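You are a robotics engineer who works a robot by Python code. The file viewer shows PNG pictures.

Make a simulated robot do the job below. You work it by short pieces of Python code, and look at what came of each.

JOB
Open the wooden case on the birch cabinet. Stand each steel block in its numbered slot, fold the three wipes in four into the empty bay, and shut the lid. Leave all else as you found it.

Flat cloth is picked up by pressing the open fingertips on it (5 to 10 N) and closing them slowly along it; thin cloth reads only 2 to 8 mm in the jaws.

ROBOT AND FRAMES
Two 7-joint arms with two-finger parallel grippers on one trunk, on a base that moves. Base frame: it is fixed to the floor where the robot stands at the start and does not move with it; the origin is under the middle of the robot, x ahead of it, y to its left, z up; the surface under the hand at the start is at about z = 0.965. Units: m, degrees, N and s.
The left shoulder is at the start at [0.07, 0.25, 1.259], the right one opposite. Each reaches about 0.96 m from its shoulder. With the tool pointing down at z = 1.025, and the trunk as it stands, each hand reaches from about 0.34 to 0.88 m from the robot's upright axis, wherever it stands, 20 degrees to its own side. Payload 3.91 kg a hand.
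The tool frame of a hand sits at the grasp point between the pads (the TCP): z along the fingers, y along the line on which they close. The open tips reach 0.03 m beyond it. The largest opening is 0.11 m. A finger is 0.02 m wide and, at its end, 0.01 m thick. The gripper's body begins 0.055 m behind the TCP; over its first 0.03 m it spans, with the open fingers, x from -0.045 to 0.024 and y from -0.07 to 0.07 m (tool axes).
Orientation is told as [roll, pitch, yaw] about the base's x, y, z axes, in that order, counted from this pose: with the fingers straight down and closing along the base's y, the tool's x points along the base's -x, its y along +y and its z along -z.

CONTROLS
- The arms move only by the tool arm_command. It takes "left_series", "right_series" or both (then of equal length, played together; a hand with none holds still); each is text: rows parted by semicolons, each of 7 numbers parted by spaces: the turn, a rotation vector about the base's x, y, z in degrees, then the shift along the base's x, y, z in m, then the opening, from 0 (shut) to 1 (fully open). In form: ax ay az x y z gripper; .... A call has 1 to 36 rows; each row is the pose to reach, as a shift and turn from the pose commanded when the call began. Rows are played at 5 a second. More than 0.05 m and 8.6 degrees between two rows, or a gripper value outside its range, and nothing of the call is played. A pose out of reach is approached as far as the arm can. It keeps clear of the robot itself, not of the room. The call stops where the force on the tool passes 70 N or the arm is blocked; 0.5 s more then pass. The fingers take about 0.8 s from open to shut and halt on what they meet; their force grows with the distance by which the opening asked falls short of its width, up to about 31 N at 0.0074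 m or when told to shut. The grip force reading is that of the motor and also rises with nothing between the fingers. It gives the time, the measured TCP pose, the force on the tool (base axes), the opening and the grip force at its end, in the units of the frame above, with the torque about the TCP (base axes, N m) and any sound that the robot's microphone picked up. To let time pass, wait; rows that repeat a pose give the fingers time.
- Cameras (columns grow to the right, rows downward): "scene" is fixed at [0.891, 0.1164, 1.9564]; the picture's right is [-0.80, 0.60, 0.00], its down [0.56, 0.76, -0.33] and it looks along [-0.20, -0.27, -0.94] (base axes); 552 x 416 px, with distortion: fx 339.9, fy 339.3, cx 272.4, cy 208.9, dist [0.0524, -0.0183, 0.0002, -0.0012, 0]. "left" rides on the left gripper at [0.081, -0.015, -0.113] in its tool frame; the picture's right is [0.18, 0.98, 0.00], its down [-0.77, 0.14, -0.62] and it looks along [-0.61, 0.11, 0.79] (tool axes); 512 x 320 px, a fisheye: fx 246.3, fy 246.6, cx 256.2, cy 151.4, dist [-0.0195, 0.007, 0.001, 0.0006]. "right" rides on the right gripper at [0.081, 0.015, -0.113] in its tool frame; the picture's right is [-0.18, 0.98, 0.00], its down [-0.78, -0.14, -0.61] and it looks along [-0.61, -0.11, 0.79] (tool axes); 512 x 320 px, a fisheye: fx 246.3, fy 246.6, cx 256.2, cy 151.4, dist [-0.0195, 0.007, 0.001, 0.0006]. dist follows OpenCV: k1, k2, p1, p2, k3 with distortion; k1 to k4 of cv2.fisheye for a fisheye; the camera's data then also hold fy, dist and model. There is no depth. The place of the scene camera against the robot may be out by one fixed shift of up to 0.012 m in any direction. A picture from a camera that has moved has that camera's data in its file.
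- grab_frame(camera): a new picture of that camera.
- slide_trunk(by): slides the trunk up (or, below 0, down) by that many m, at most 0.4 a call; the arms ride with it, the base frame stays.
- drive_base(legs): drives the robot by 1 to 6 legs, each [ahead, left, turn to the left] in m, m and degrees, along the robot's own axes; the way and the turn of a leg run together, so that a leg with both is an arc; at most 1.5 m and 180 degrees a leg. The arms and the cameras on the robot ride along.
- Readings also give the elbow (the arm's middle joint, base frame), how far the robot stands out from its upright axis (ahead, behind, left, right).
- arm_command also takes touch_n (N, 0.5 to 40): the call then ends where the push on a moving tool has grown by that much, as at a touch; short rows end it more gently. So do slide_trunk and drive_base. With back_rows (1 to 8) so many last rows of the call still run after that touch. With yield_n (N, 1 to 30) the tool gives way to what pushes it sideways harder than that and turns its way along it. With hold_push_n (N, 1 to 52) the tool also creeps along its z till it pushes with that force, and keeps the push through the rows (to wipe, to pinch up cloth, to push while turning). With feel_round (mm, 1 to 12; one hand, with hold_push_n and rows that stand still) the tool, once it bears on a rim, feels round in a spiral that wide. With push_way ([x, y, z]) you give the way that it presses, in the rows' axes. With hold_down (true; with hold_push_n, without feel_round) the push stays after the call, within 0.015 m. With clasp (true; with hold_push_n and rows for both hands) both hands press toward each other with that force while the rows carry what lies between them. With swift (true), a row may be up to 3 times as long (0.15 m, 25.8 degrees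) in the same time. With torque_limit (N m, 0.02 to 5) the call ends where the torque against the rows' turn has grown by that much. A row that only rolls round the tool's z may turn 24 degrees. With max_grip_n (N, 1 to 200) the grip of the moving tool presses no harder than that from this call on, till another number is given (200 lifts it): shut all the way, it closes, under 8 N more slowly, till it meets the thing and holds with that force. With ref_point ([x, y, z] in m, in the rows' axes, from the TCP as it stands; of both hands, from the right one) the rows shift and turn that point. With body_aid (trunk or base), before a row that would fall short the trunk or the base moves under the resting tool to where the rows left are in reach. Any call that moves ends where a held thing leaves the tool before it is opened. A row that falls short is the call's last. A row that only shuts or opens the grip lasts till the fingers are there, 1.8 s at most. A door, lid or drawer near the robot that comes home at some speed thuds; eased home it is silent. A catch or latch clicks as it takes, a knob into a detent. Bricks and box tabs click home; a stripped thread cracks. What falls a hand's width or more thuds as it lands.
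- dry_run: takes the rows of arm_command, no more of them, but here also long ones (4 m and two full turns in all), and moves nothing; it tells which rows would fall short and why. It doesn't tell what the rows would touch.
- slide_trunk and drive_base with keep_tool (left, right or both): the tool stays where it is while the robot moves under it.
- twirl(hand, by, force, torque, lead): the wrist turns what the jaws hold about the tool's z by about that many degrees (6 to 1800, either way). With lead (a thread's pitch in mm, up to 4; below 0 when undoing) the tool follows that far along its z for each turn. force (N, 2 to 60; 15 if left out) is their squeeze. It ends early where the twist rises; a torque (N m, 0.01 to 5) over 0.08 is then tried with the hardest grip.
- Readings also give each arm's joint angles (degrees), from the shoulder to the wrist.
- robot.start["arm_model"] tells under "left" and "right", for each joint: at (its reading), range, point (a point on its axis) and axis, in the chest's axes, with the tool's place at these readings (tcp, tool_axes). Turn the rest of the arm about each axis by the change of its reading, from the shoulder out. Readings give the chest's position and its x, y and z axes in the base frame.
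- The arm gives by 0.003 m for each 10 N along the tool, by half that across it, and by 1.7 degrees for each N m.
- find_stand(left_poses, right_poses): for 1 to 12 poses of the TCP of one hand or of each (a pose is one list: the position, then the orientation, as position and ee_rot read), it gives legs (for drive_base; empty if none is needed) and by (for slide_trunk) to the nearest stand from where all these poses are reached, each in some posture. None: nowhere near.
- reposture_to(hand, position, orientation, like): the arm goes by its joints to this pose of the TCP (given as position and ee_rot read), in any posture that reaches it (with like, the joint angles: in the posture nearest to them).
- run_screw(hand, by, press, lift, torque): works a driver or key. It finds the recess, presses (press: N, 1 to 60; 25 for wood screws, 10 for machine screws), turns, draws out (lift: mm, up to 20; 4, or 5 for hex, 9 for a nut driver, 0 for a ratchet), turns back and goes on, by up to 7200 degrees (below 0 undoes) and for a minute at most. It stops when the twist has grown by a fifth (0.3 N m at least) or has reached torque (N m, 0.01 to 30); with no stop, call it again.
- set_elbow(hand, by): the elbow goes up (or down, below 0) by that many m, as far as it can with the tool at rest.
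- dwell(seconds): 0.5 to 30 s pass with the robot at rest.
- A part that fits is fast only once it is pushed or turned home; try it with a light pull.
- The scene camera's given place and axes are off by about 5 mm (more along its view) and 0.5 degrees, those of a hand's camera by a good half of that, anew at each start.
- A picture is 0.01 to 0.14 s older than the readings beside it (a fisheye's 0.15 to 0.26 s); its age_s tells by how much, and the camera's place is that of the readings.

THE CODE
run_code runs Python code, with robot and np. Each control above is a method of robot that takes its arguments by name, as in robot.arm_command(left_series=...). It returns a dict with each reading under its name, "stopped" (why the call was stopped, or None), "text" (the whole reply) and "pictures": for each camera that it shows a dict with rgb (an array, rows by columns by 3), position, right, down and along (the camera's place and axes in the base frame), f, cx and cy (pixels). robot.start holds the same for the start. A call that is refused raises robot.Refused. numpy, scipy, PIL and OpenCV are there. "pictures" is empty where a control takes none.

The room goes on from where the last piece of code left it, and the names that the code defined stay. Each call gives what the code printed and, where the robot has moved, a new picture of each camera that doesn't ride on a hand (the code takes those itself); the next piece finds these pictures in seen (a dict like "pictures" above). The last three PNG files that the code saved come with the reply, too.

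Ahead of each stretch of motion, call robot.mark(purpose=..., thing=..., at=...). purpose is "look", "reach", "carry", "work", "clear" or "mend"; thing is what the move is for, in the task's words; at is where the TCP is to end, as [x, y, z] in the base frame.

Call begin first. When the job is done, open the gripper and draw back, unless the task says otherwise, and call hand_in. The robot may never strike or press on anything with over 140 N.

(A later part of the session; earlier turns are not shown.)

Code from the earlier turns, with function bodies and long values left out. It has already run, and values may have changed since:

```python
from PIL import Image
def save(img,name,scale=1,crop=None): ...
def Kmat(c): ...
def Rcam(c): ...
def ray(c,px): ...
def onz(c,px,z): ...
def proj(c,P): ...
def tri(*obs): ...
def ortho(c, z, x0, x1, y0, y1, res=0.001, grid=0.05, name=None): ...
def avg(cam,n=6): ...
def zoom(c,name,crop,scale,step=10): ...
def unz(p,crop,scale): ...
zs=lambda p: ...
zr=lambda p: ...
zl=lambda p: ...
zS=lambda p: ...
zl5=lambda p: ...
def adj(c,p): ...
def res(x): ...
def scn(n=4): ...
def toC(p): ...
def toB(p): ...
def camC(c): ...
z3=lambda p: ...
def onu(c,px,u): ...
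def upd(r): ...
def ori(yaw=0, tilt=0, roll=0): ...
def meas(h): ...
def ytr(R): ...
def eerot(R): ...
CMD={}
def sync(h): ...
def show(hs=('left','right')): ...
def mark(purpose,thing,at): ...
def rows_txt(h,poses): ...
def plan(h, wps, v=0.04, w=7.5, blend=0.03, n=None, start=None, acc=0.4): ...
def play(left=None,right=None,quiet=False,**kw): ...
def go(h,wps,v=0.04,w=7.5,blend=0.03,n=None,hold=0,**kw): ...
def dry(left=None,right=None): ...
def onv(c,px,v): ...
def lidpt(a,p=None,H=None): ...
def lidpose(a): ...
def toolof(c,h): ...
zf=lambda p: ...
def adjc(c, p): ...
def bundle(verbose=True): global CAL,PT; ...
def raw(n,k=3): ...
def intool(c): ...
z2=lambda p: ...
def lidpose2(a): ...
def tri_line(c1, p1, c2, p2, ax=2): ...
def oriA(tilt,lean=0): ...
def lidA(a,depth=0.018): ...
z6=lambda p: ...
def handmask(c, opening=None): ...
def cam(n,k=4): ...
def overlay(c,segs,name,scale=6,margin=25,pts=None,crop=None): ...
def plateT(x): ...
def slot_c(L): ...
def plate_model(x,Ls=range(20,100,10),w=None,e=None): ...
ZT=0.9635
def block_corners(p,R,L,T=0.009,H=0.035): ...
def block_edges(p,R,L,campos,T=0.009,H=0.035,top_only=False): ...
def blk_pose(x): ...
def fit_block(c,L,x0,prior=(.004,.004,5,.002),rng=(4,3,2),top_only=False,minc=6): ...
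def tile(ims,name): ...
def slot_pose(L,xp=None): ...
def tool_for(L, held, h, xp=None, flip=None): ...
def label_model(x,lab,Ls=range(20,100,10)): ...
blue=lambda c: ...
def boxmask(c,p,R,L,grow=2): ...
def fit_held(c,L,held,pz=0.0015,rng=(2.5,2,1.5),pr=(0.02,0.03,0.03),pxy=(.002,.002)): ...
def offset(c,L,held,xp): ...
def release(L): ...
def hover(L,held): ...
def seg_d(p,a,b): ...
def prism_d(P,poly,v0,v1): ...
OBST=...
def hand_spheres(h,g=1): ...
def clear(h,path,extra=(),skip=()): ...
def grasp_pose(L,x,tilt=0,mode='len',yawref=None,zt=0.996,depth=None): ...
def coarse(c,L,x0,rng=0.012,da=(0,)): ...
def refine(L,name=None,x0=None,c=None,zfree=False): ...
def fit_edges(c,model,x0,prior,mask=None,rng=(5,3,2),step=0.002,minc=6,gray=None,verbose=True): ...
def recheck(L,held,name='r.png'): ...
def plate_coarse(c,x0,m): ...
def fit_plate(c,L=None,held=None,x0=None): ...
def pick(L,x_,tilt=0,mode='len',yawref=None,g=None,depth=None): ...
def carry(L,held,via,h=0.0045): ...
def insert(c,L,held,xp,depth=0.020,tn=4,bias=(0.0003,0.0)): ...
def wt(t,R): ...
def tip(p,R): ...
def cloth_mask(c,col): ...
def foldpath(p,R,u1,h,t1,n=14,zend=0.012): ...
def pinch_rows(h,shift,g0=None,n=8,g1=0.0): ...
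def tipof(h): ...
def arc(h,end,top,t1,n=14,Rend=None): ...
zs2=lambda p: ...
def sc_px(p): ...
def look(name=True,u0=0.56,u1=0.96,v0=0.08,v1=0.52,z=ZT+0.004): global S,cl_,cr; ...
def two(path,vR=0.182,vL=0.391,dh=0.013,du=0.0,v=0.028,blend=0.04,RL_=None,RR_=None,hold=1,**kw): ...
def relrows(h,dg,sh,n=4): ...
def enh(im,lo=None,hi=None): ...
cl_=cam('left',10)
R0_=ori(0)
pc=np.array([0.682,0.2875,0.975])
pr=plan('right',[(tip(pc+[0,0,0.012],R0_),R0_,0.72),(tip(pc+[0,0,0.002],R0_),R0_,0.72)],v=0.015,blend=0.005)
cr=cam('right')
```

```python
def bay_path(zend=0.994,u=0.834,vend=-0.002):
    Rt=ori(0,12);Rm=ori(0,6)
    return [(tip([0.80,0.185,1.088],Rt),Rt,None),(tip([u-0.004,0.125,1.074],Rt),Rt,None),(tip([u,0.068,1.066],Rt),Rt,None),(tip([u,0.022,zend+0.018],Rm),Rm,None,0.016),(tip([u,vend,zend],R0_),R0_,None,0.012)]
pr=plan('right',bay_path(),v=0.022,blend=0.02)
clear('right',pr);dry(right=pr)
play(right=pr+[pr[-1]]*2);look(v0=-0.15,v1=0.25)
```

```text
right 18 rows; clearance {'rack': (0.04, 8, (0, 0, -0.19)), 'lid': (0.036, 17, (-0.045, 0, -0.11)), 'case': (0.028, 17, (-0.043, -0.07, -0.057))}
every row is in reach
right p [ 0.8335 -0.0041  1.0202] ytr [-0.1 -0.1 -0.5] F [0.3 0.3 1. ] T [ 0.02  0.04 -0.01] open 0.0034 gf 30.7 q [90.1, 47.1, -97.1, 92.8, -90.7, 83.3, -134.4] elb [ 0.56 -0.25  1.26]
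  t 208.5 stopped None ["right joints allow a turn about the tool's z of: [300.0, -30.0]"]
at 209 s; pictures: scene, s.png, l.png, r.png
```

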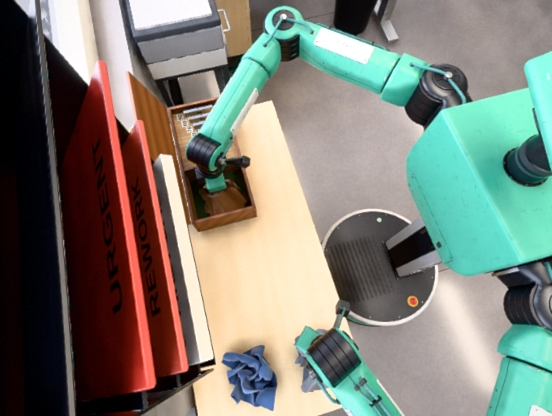

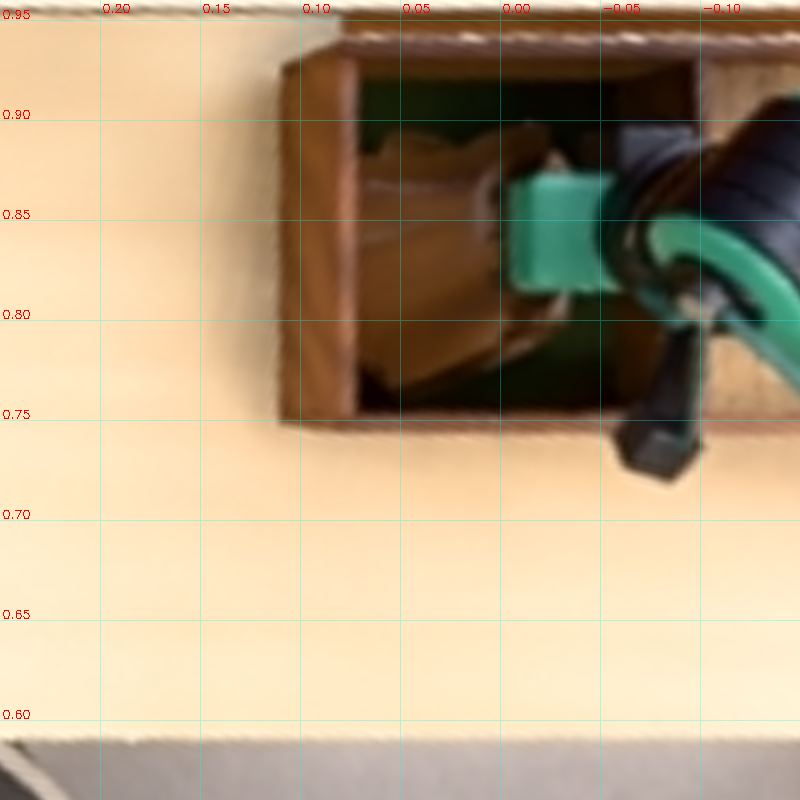

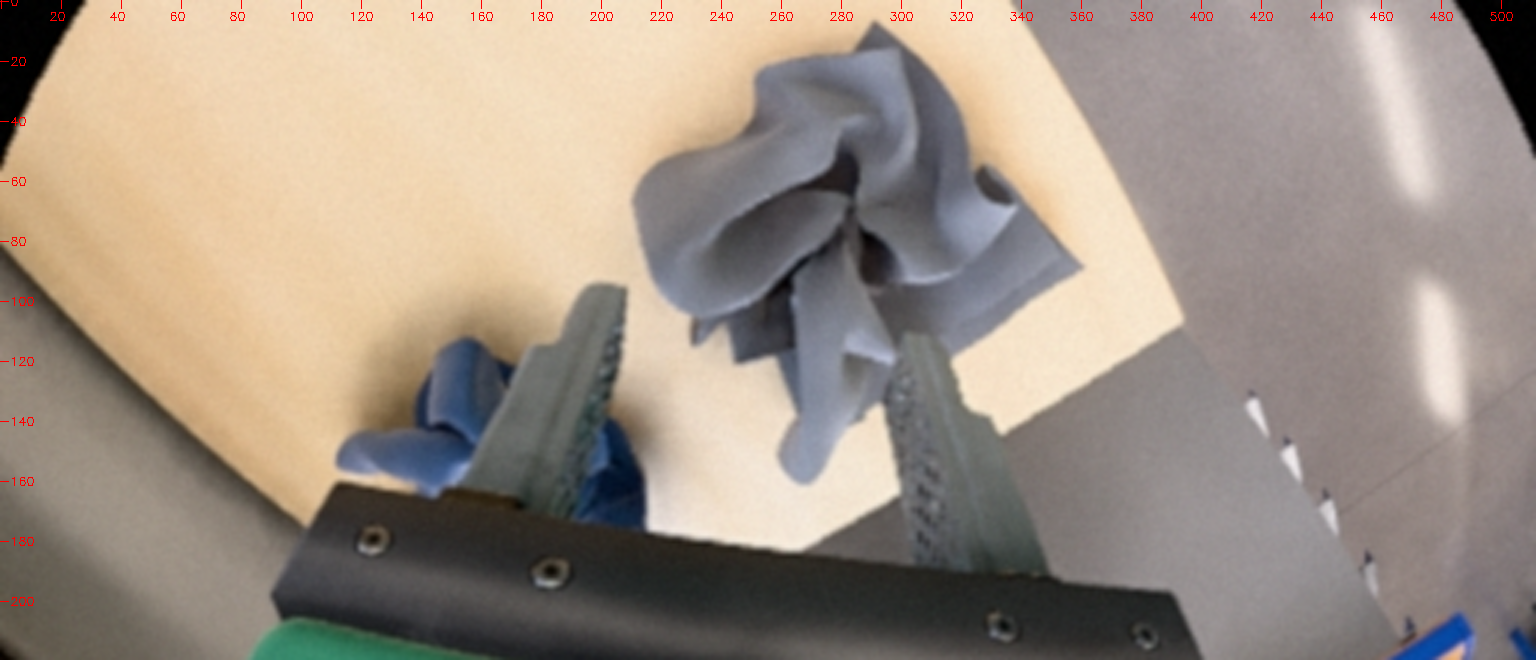

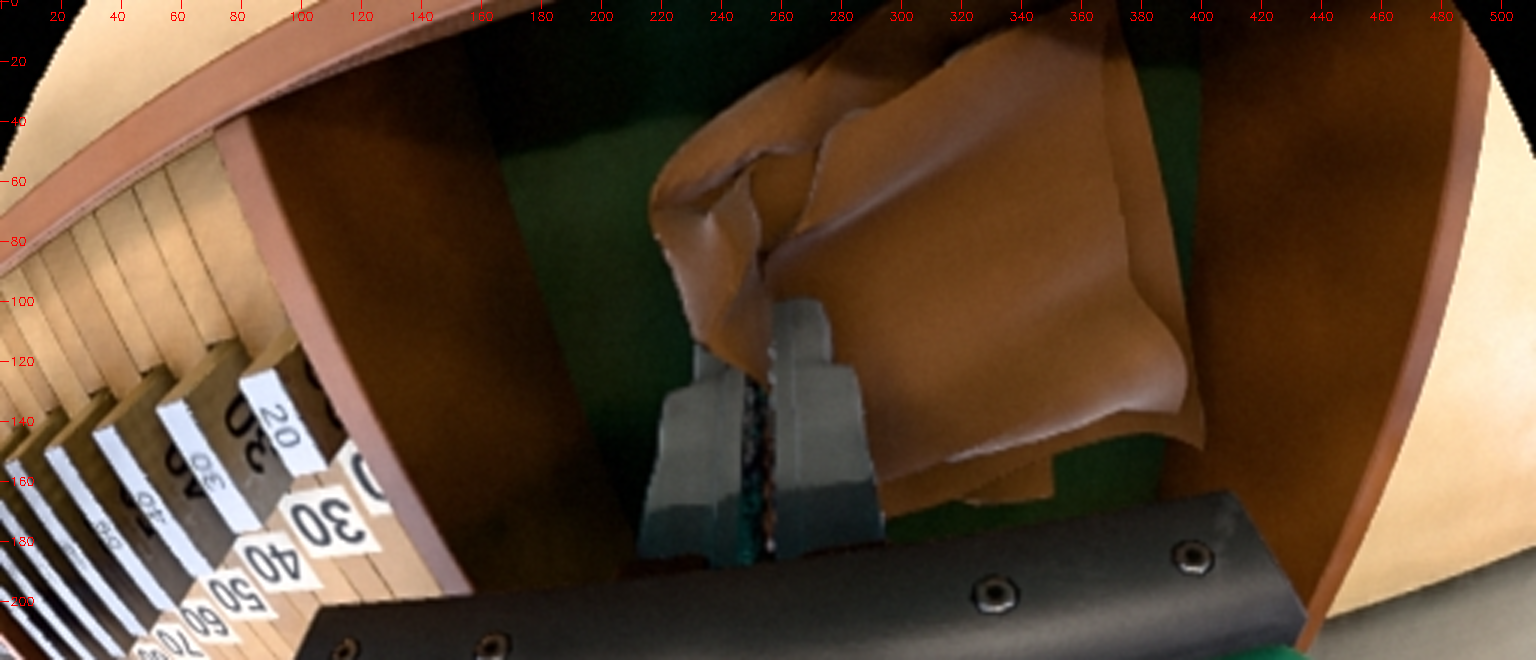

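```python
mark('clear','brown wipe',(0.83,0.01,1.13))
p,R=CMD['right']
pr=[(p+[0,-0.004,0.002],R,0.12),(p+[0,-0.009,0.005],R,0.24),(p+[0,-0.014,0.012],R,0.32),(p+[0,-0.016,0.024],R,0.32)]
pr+=plan('right',[(p+[-0.003,-0.010,0.075],None,None),((0.835,0.012,1.125),ori(0,6),0.5)],start=pr[-1],v=0.025)
clear('right',pr);play(right=pr+[pr[-1]]*2)
cr=cam('right',8);S=cam('scene',10)
def bright(im,g=0.6): return (255*(im/255.)**g).astype(np.uint8)
tile([bright(zoom(cr,None,(100,0,420,200),4,20))],'r.png');tile([bright(ortho(S,0.985,0.73,0.94,-0.09,0.13,res=0.0003,grid=0.02)),bright(ortho(cr,0.985,0.73,0.94,-0.09,0.13,res=0.0003,grid=0.02))],'s.png')
```

```text
right 9 rows; clearance {'rack': (0.054, 8, (0, 0, -0.19)), 'lid': (0.037, 0, (-0.045, 0, -0.11)), 'case': (0.03, 0, (-0.043, -0.07, -0.057))}
right p [0.8342 0.0095 1.1211] ytr [-0.   5.9 -0.2] F [ 0.2 -0.2  0.1] T [ 0.02  0.03 -0.01] open 0.0546 gf 0.0 q [98.3, 47.9, -93.9, 97.0, -88.9, 87.7, -131.2] elb [ 0.55 -0.25  1.3 ]
  t 211.0 stopped None ["right joints allow a turn about the tool's z of: [300.0, -40.0]"]
at 211 s; pictures: scene, r.png, s.png
```

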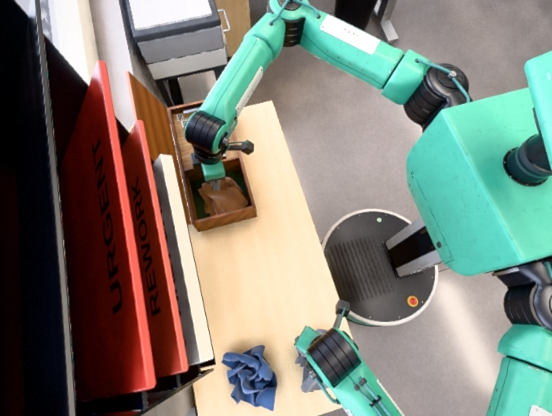

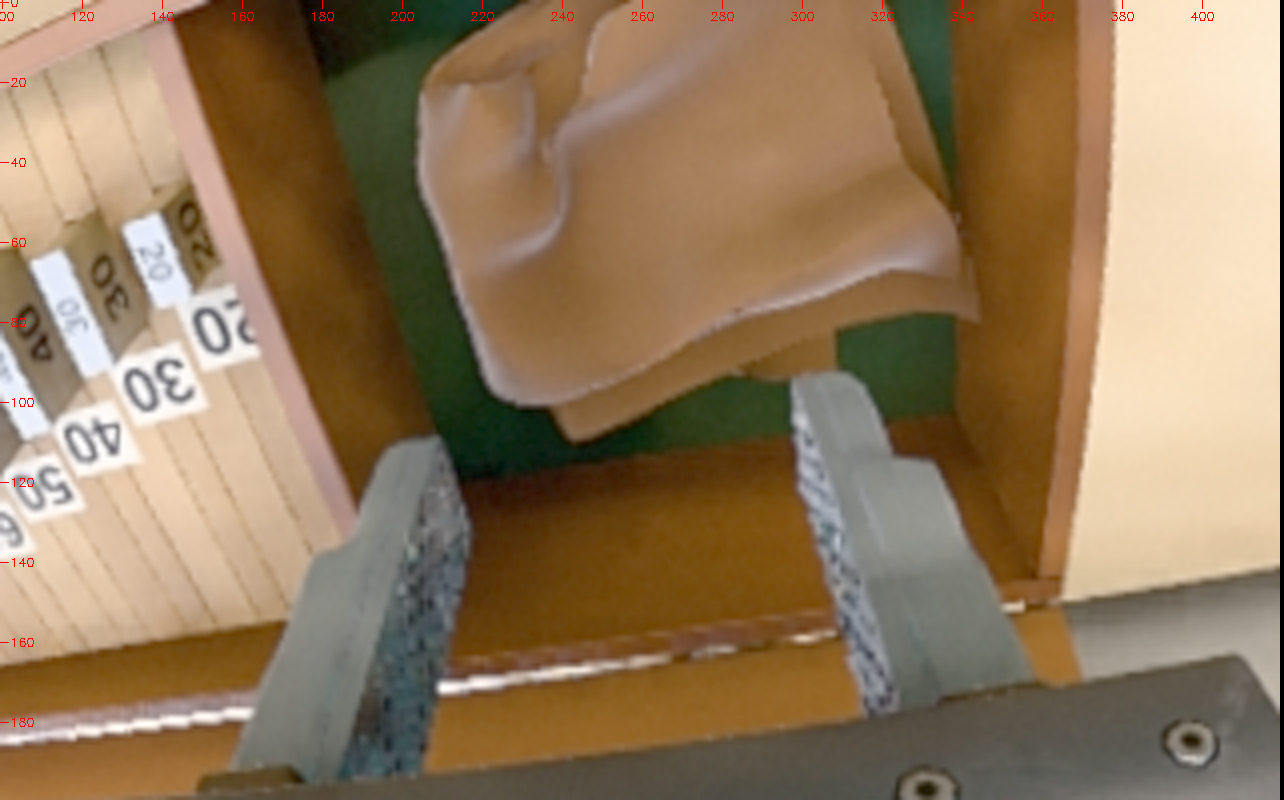

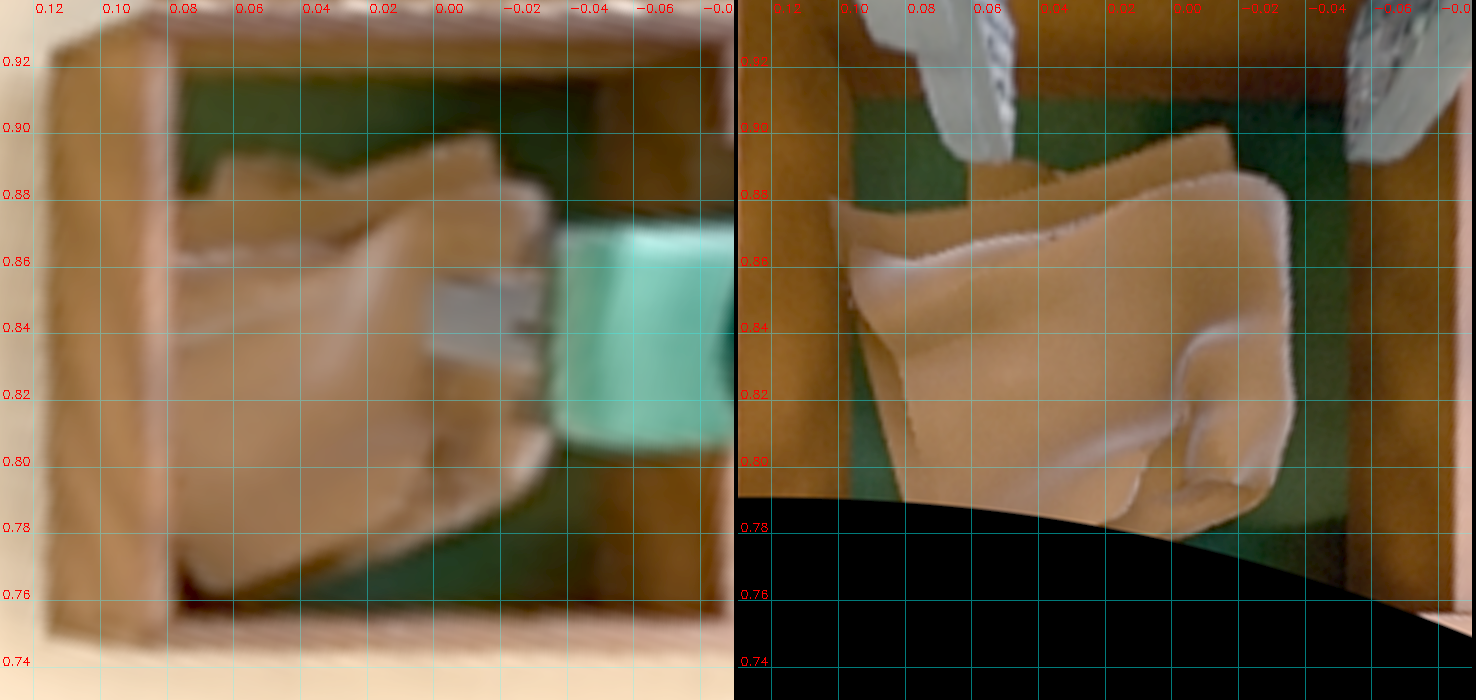

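```python
import inspect, time
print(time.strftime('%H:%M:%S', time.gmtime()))
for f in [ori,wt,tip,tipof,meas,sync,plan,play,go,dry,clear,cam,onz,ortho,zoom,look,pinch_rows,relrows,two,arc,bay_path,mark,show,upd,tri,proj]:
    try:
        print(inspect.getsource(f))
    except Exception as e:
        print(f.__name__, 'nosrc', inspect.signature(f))
look(0.55,1.03,0.10,0.70)
```

```text
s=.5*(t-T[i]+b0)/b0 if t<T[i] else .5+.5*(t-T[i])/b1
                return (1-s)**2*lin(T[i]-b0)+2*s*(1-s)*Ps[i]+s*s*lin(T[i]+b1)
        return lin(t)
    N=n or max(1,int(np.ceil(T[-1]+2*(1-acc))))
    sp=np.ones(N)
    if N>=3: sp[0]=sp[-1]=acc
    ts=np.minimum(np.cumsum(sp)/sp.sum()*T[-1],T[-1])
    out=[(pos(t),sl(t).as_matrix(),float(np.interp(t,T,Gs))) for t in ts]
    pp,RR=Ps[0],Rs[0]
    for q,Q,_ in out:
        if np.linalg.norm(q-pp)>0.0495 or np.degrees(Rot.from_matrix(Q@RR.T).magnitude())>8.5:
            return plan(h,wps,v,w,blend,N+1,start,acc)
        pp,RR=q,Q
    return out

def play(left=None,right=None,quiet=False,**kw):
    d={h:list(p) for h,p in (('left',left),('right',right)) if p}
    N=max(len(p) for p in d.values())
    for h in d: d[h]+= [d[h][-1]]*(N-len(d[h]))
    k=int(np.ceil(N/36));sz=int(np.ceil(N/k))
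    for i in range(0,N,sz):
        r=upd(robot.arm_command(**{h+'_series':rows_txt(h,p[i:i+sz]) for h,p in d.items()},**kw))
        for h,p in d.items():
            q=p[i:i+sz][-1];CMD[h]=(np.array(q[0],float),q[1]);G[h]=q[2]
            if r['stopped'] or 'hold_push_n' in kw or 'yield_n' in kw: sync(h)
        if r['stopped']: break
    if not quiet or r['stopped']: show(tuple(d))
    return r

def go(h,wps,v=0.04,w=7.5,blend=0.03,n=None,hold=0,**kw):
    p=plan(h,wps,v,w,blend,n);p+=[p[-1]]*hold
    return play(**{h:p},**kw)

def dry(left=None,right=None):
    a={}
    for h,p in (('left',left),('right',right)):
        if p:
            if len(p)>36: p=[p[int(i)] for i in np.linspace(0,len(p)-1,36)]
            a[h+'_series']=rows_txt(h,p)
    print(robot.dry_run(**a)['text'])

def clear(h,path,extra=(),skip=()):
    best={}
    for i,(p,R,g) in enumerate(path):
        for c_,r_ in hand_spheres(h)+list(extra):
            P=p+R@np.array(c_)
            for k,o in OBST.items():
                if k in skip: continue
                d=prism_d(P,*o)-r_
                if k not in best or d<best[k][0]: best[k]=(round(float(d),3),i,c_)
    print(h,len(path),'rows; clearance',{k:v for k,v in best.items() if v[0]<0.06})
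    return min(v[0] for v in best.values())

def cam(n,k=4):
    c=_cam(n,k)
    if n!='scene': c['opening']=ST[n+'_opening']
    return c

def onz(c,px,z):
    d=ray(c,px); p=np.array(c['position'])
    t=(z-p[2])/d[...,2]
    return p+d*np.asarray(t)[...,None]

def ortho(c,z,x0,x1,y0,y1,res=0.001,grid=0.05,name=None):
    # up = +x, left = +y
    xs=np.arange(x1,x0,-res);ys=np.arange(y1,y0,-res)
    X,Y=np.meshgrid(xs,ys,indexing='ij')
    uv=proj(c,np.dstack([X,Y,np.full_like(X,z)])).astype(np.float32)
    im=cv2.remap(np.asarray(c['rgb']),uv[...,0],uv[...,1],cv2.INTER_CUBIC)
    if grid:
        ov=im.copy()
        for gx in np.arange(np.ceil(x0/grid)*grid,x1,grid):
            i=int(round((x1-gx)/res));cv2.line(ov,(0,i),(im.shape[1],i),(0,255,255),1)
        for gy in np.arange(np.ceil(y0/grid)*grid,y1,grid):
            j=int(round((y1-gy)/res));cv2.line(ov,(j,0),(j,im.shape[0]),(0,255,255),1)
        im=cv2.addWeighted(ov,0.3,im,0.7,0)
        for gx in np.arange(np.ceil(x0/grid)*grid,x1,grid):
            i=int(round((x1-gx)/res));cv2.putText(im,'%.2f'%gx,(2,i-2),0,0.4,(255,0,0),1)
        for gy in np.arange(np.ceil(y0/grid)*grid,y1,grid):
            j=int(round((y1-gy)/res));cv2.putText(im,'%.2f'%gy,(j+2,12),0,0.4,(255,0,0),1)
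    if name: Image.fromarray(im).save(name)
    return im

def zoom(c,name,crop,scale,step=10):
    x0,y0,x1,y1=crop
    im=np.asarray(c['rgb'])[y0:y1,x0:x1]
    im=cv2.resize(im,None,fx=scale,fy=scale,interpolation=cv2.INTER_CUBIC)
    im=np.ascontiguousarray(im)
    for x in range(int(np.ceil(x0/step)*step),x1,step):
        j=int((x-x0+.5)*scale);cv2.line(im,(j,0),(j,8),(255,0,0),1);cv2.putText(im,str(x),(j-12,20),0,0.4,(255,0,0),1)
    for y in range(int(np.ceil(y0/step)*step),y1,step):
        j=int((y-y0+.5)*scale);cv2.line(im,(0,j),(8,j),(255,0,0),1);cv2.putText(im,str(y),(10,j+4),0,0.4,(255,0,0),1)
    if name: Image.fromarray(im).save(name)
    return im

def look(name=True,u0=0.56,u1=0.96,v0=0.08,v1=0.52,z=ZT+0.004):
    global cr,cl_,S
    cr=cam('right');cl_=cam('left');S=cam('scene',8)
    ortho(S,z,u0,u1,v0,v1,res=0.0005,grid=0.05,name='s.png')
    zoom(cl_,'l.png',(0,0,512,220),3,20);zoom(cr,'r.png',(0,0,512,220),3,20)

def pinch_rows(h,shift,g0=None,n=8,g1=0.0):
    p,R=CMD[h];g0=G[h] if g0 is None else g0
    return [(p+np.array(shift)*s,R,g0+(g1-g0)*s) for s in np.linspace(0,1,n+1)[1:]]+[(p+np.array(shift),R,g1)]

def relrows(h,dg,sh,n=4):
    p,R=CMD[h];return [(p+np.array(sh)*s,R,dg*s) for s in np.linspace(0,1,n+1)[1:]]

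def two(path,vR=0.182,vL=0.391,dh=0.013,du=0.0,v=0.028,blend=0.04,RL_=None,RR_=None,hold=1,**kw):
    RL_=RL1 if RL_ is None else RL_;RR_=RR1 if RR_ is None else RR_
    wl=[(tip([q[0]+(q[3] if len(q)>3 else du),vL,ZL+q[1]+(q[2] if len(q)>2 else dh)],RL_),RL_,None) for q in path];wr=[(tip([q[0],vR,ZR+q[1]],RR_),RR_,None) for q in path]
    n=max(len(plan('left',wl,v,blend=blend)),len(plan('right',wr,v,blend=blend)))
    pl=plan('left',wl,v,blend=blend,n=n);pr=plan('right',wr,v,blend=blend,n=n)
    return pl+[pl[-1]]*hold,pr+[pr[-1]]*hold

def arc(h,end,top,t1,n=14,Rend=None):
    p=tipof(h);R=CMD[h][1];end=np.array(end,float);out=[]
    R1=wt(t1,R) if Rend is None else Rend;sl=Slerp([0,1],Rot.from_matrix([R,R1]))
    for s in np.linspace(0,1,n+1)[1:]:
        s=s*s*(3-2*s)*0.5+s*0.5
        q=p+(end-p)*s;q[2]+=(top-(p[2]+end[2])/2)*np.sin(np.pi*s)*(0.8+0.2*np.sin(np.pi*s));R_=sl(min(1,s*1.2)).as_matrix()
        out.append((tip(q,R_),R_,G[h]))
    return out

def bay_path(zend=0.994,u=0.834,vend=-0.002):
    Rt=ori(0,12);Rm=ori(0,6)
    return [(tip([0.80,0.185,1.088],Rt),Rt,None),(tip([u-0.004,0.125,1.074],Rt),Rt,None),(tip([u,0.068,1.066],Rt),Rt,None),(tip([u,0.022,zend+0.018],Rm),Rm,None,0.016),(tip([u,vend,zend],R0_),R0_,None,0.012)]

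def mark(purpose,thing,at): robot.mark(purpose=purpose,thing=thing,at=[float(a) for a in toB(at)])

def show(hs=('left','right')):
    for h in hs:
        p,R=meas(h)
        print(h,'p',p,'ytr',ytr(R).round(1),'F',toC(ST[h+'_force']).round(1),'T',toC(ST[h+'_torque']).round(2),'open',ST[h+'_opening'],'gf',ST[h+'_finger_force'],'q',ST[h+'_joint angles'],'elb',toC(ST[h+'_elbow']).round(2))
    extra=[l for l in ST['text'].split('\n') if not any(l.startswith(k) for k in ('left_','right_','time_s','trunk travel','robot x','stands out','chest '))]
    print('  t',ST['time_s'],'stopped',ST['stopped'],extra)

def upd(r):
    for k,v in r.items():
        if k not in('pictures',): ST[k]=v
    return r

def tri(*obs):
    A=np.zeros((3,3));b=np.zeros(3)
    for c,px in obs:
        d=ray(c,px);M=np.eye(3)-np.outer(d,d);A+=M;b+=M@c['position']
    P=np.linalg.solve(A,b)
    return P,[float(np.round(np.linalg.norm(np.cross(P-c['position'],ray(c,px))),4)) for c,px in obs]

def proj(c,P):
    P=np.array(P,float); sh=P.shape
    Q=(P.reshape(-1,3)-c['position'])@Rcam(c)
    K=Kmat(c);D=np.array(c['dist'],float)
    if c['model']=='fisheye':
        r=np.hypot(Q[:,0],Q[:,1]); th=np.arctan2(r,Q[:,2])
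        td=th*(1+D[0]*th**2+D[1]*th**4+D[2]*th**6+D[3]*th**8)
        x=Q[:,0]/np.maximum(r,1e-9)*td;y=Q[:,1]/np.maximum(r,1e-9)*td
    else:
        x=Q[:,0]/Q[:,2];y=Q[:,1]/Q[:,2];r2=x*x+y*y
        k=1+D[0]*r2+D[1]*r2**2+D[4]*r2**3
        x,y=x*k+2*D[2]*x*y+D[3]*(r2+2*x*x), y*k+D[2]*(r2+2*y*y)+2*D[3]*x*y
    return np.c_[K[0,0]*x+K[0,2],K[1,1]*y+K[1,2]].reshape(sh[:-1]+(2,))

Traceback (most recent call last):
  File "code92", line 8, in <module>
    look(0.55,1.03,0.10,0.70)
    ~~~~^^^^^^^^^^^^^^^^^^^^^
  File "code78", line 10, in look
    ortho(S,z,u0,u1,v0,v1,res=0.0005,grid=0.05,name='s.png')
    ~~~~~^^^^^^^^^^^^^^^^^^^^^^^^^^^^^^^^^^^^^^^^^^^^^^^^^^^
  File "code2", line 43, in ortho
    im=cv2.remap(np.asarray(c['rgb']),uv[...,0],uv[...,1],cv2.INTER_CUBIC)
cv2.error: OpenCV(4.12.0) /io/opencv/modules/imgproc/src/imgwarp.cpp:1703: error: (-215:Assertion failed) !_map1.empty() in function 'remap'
at 211 s; pictures: none, as the robot has not moved
```

```python
look(True,0.55,1.03,0.10,0.70)
zoom(cl_,'l.png',(0,0,512,320),3,20)
zoom(S,'r.png',(0,0,552,416),2,50);
```

```text
at 211 s; pictures: s.png, l.png, r.png
```

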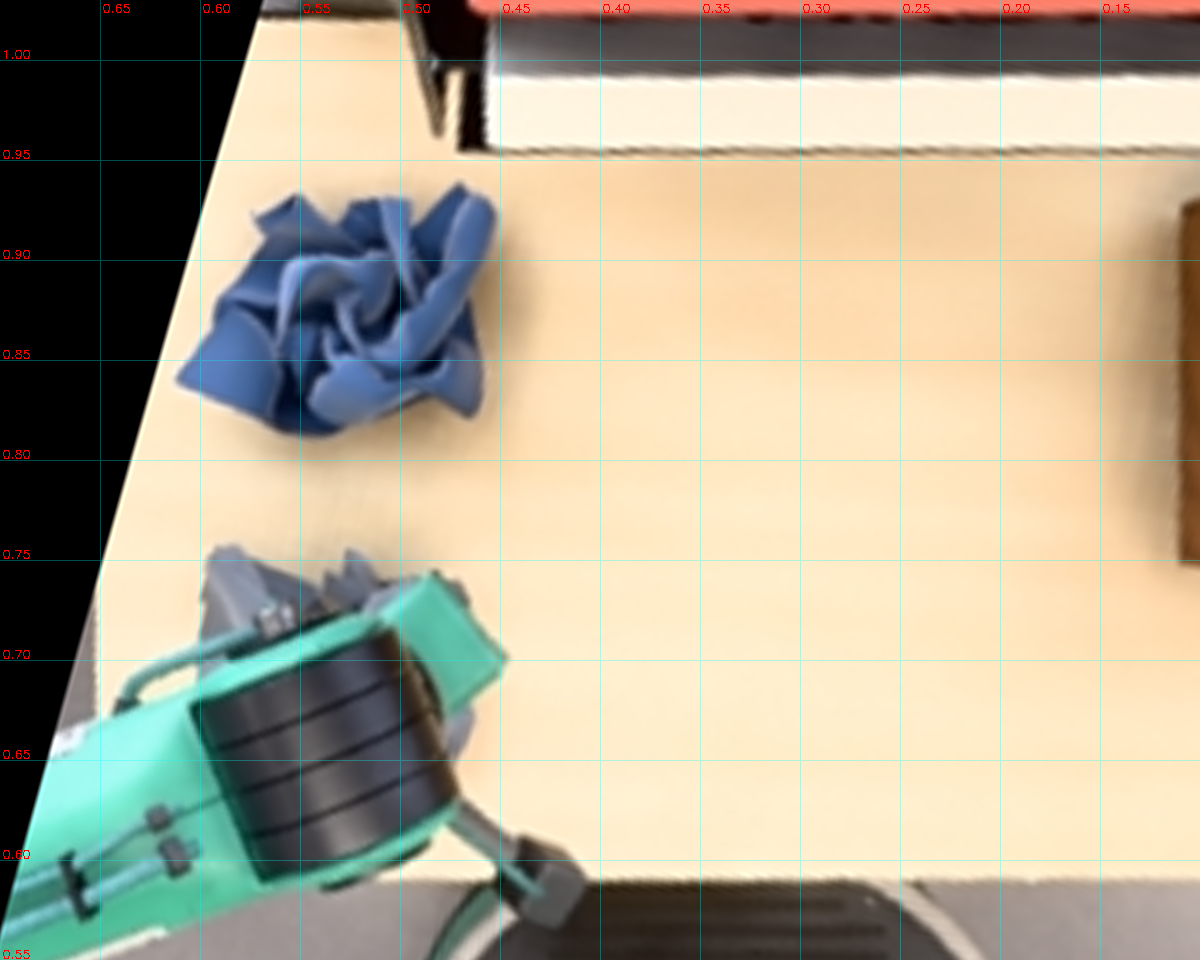

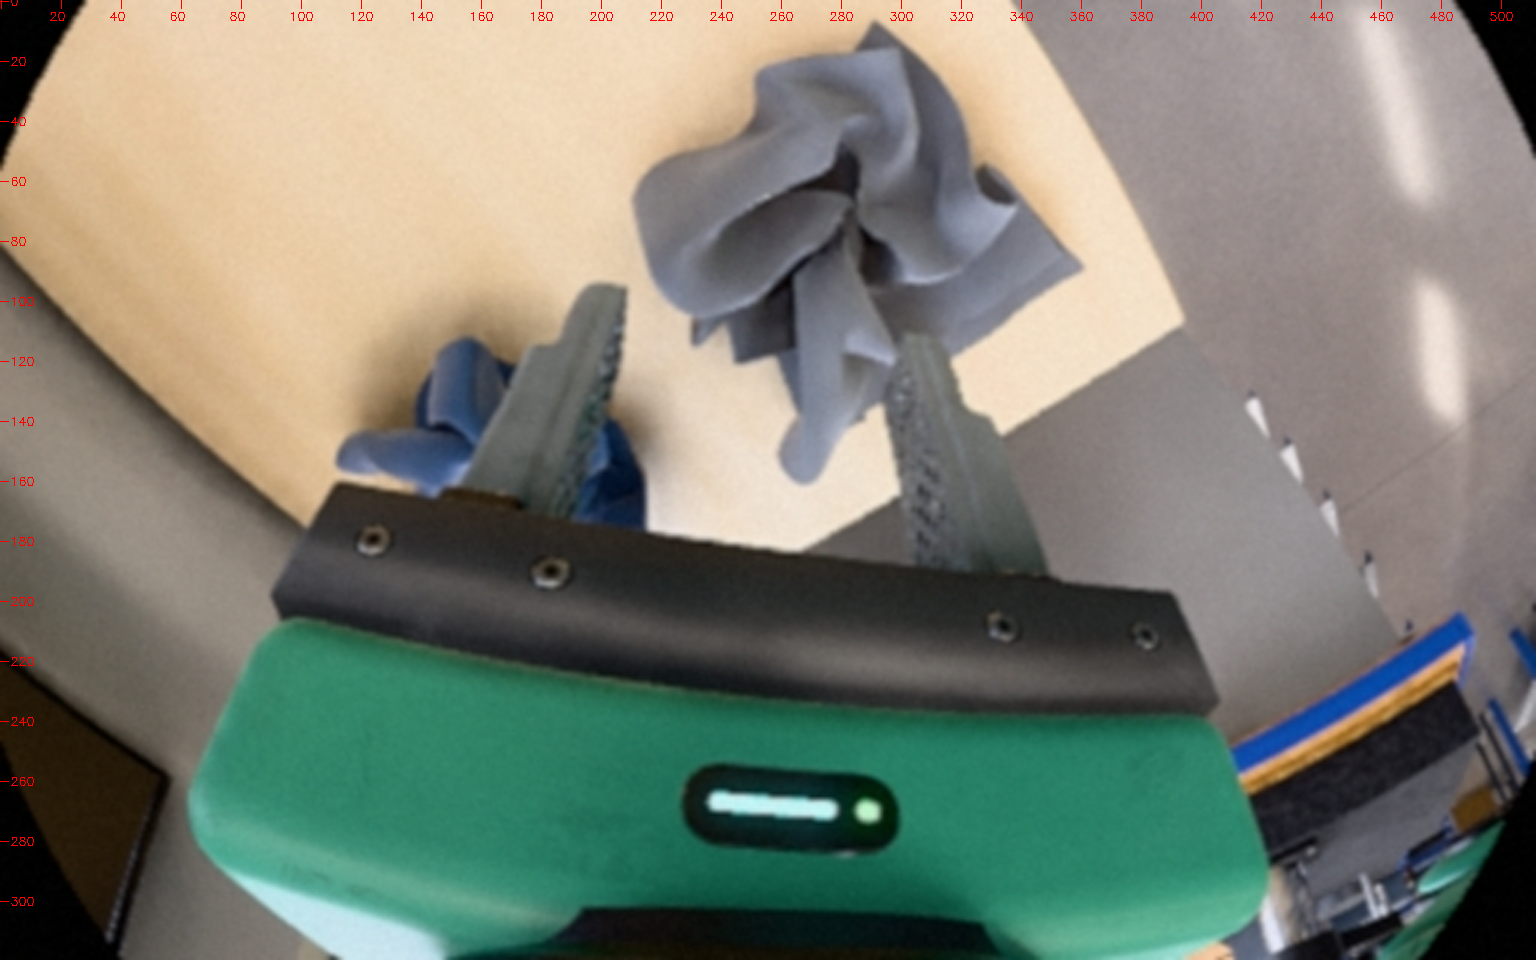

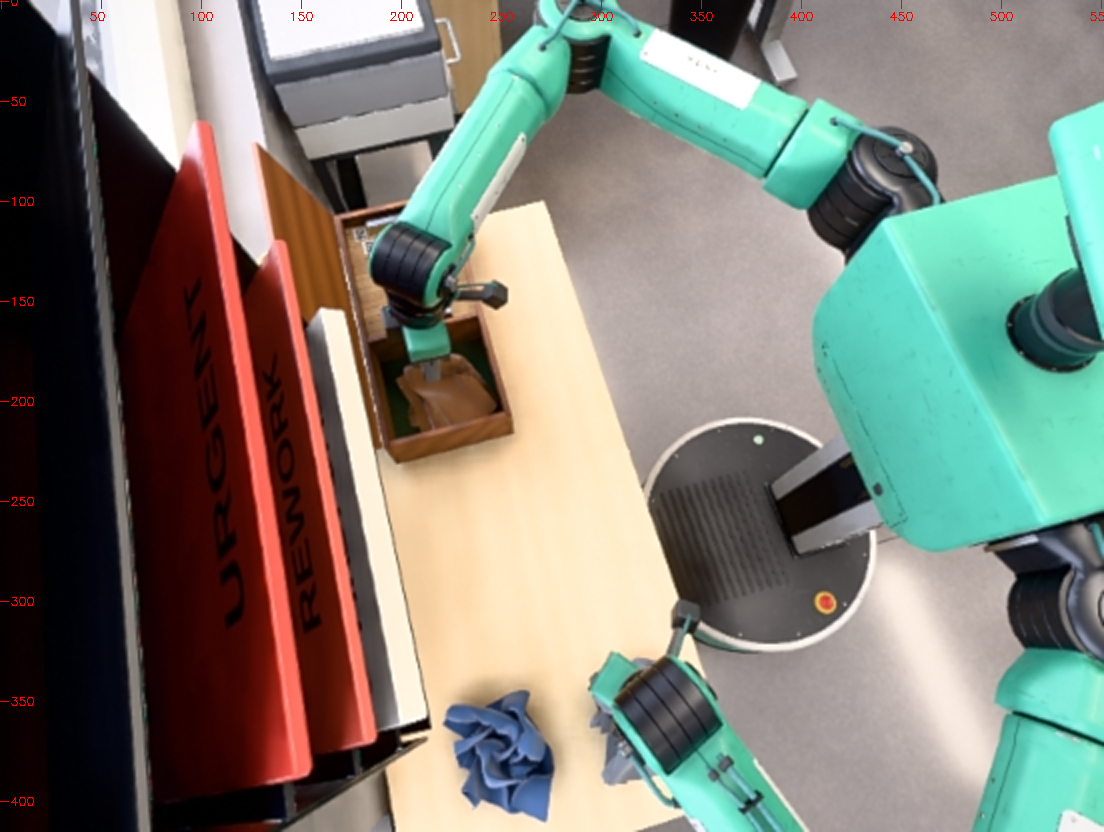

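```python
cl_=cam('left',12)
im=ortho(cl_,ZT+0.003,0.58,0.82,0.42,0.66,res=0.00025,grid=0.02)
Image.fromarray(im).save('s.png')
z=zoom(cl_,None,(200,0,380,180),6,10)
Image.fromarray(enh(z)).save('l.png') if callable(enh) else None
for px in [(360,89),(291,8),(298,17),(246,120),(231,114),(266,160)]:
    print(px,onz(cl_,px,ZT+0.002).round(4),onz(cl_,px,ZT+0.02).round(4))
print(cl_['position'])
```

```text
(360, 89) [0.6205 0.5976 0.9655] [0.6223 0.5863 0.9835]
(291, 8) [0.6333 0.475  0.9655] [0.6341 0.4724 0.9835]
(298, 17) [0.6333 0.4868 0.9655] [0.6342 0.4833 0.9835]
(246, 120) [0.7535 0.5474 0.9655] [0.7459 0.5397 0.9835]
(231, 114) [0.7618 0.5297 0.9655] [0.7535 0.5232 0.9835]
(266, 160) [0.7739 0.6122 0.9655] [0.7648 0.5998 0.9835]
[0.6457 0.4377 1.2192]
at 211 s; pictures: s.png, l.png
```

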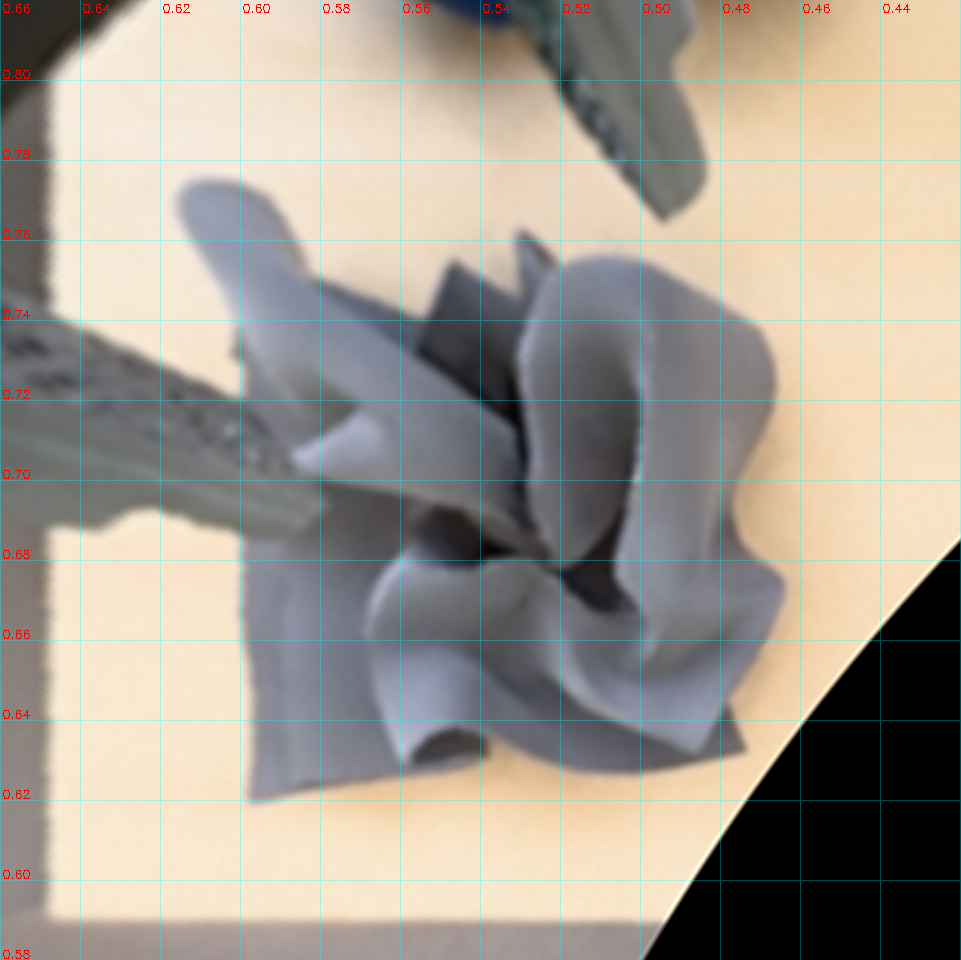

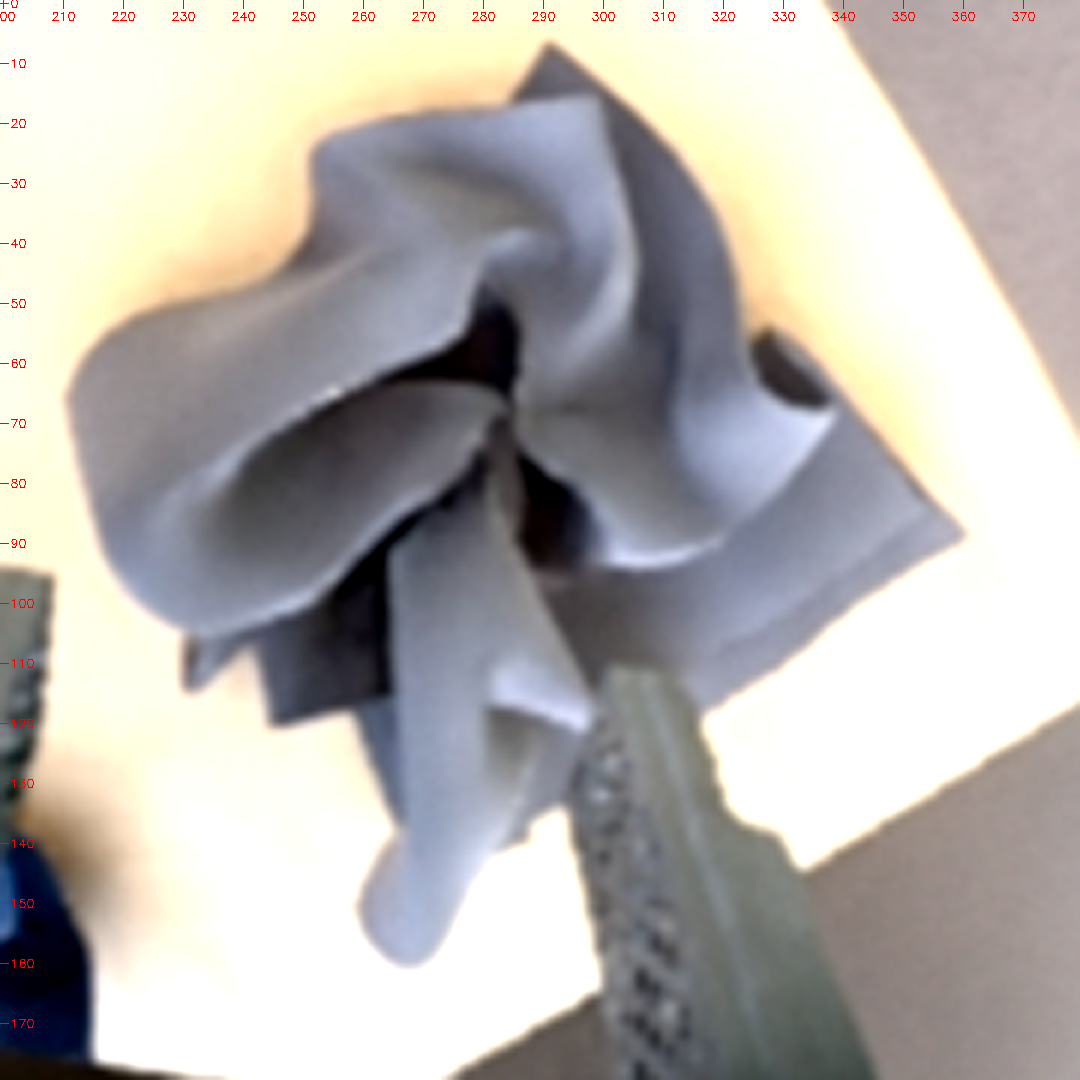

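```python
cr=cam('right',12)
im=ortho(cr,0.99,0.73,0.94,-0.08,0.13,res=0.00025,grid=0.02)
Image.fromarray(enh(im,0,190)).save('s.png')
z=zoom(cr,None,(140,0,400,190),5,10)
Image.fromarray(enh(z,0,190)).save('r.png')
im=ortho(S,0.99,0.73,0.94,-0.08,0.13,res=0.00025,grid=0.02)
Image.fromarray(enh(im,0,190)).save('l.png')
print(OBST.keys())
for n in ['RL1','RR1','RL2','RR2','RL3','RR3']: print(n,ytr(globals()[n]).round(1), globals()[n][:,2].round(2))
show()
```

```text
dict_keys(['rack', 'wall', 'lid', 'case', 'top'])
RL1 [ 82.7  -6.8 -10. ] [ 0.16 -0.14 -0.98]
RR1 [-87.   -5.6  10. ] [ 0.17  0.1  -0.98]
RL2 [84. -6. -0.] [-0.01 -0.1  -0.99]
RR2 [-88.  -4.   0.] [-0.    0.07 -1.  ]
RL3 [75. -7.  0.] [-0.03 -0.12 -0.99]
RR3 [-84.  -5.   0.] [-0.01  0.09 -1.  ]
left p [0.6995 0.4998 1.1064] ytr [40.3  0.2  0.1] F [-0.1  0.4  0.1] T [-0.06 -0.   -0.02] open 0.0605 gf 0.1 q [82.3, 51.2, -74.5, 119.5, 90.0, -100.6, 108.1] elb [0.54 0.83 1.23]
right p [0.8342 0.0095 1.1211] ytr [-0.   5.9 -0.2] F [ 0.2 -0.2  0.1] T [ 0.02  0.03 -0.01] open 0.0546 gf 0.0 q [98.3, 47.9, -93.9, 97.0, -88.9, 87.7, -131.2] elb [ 0.55 -0.25  1.3 ]
  t 211.0 stopped None ["right joints allow a turn about the tool's z of: [300.0, -40.0]"]
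at 211 s; pictures: s.png, r.png, l.png
```

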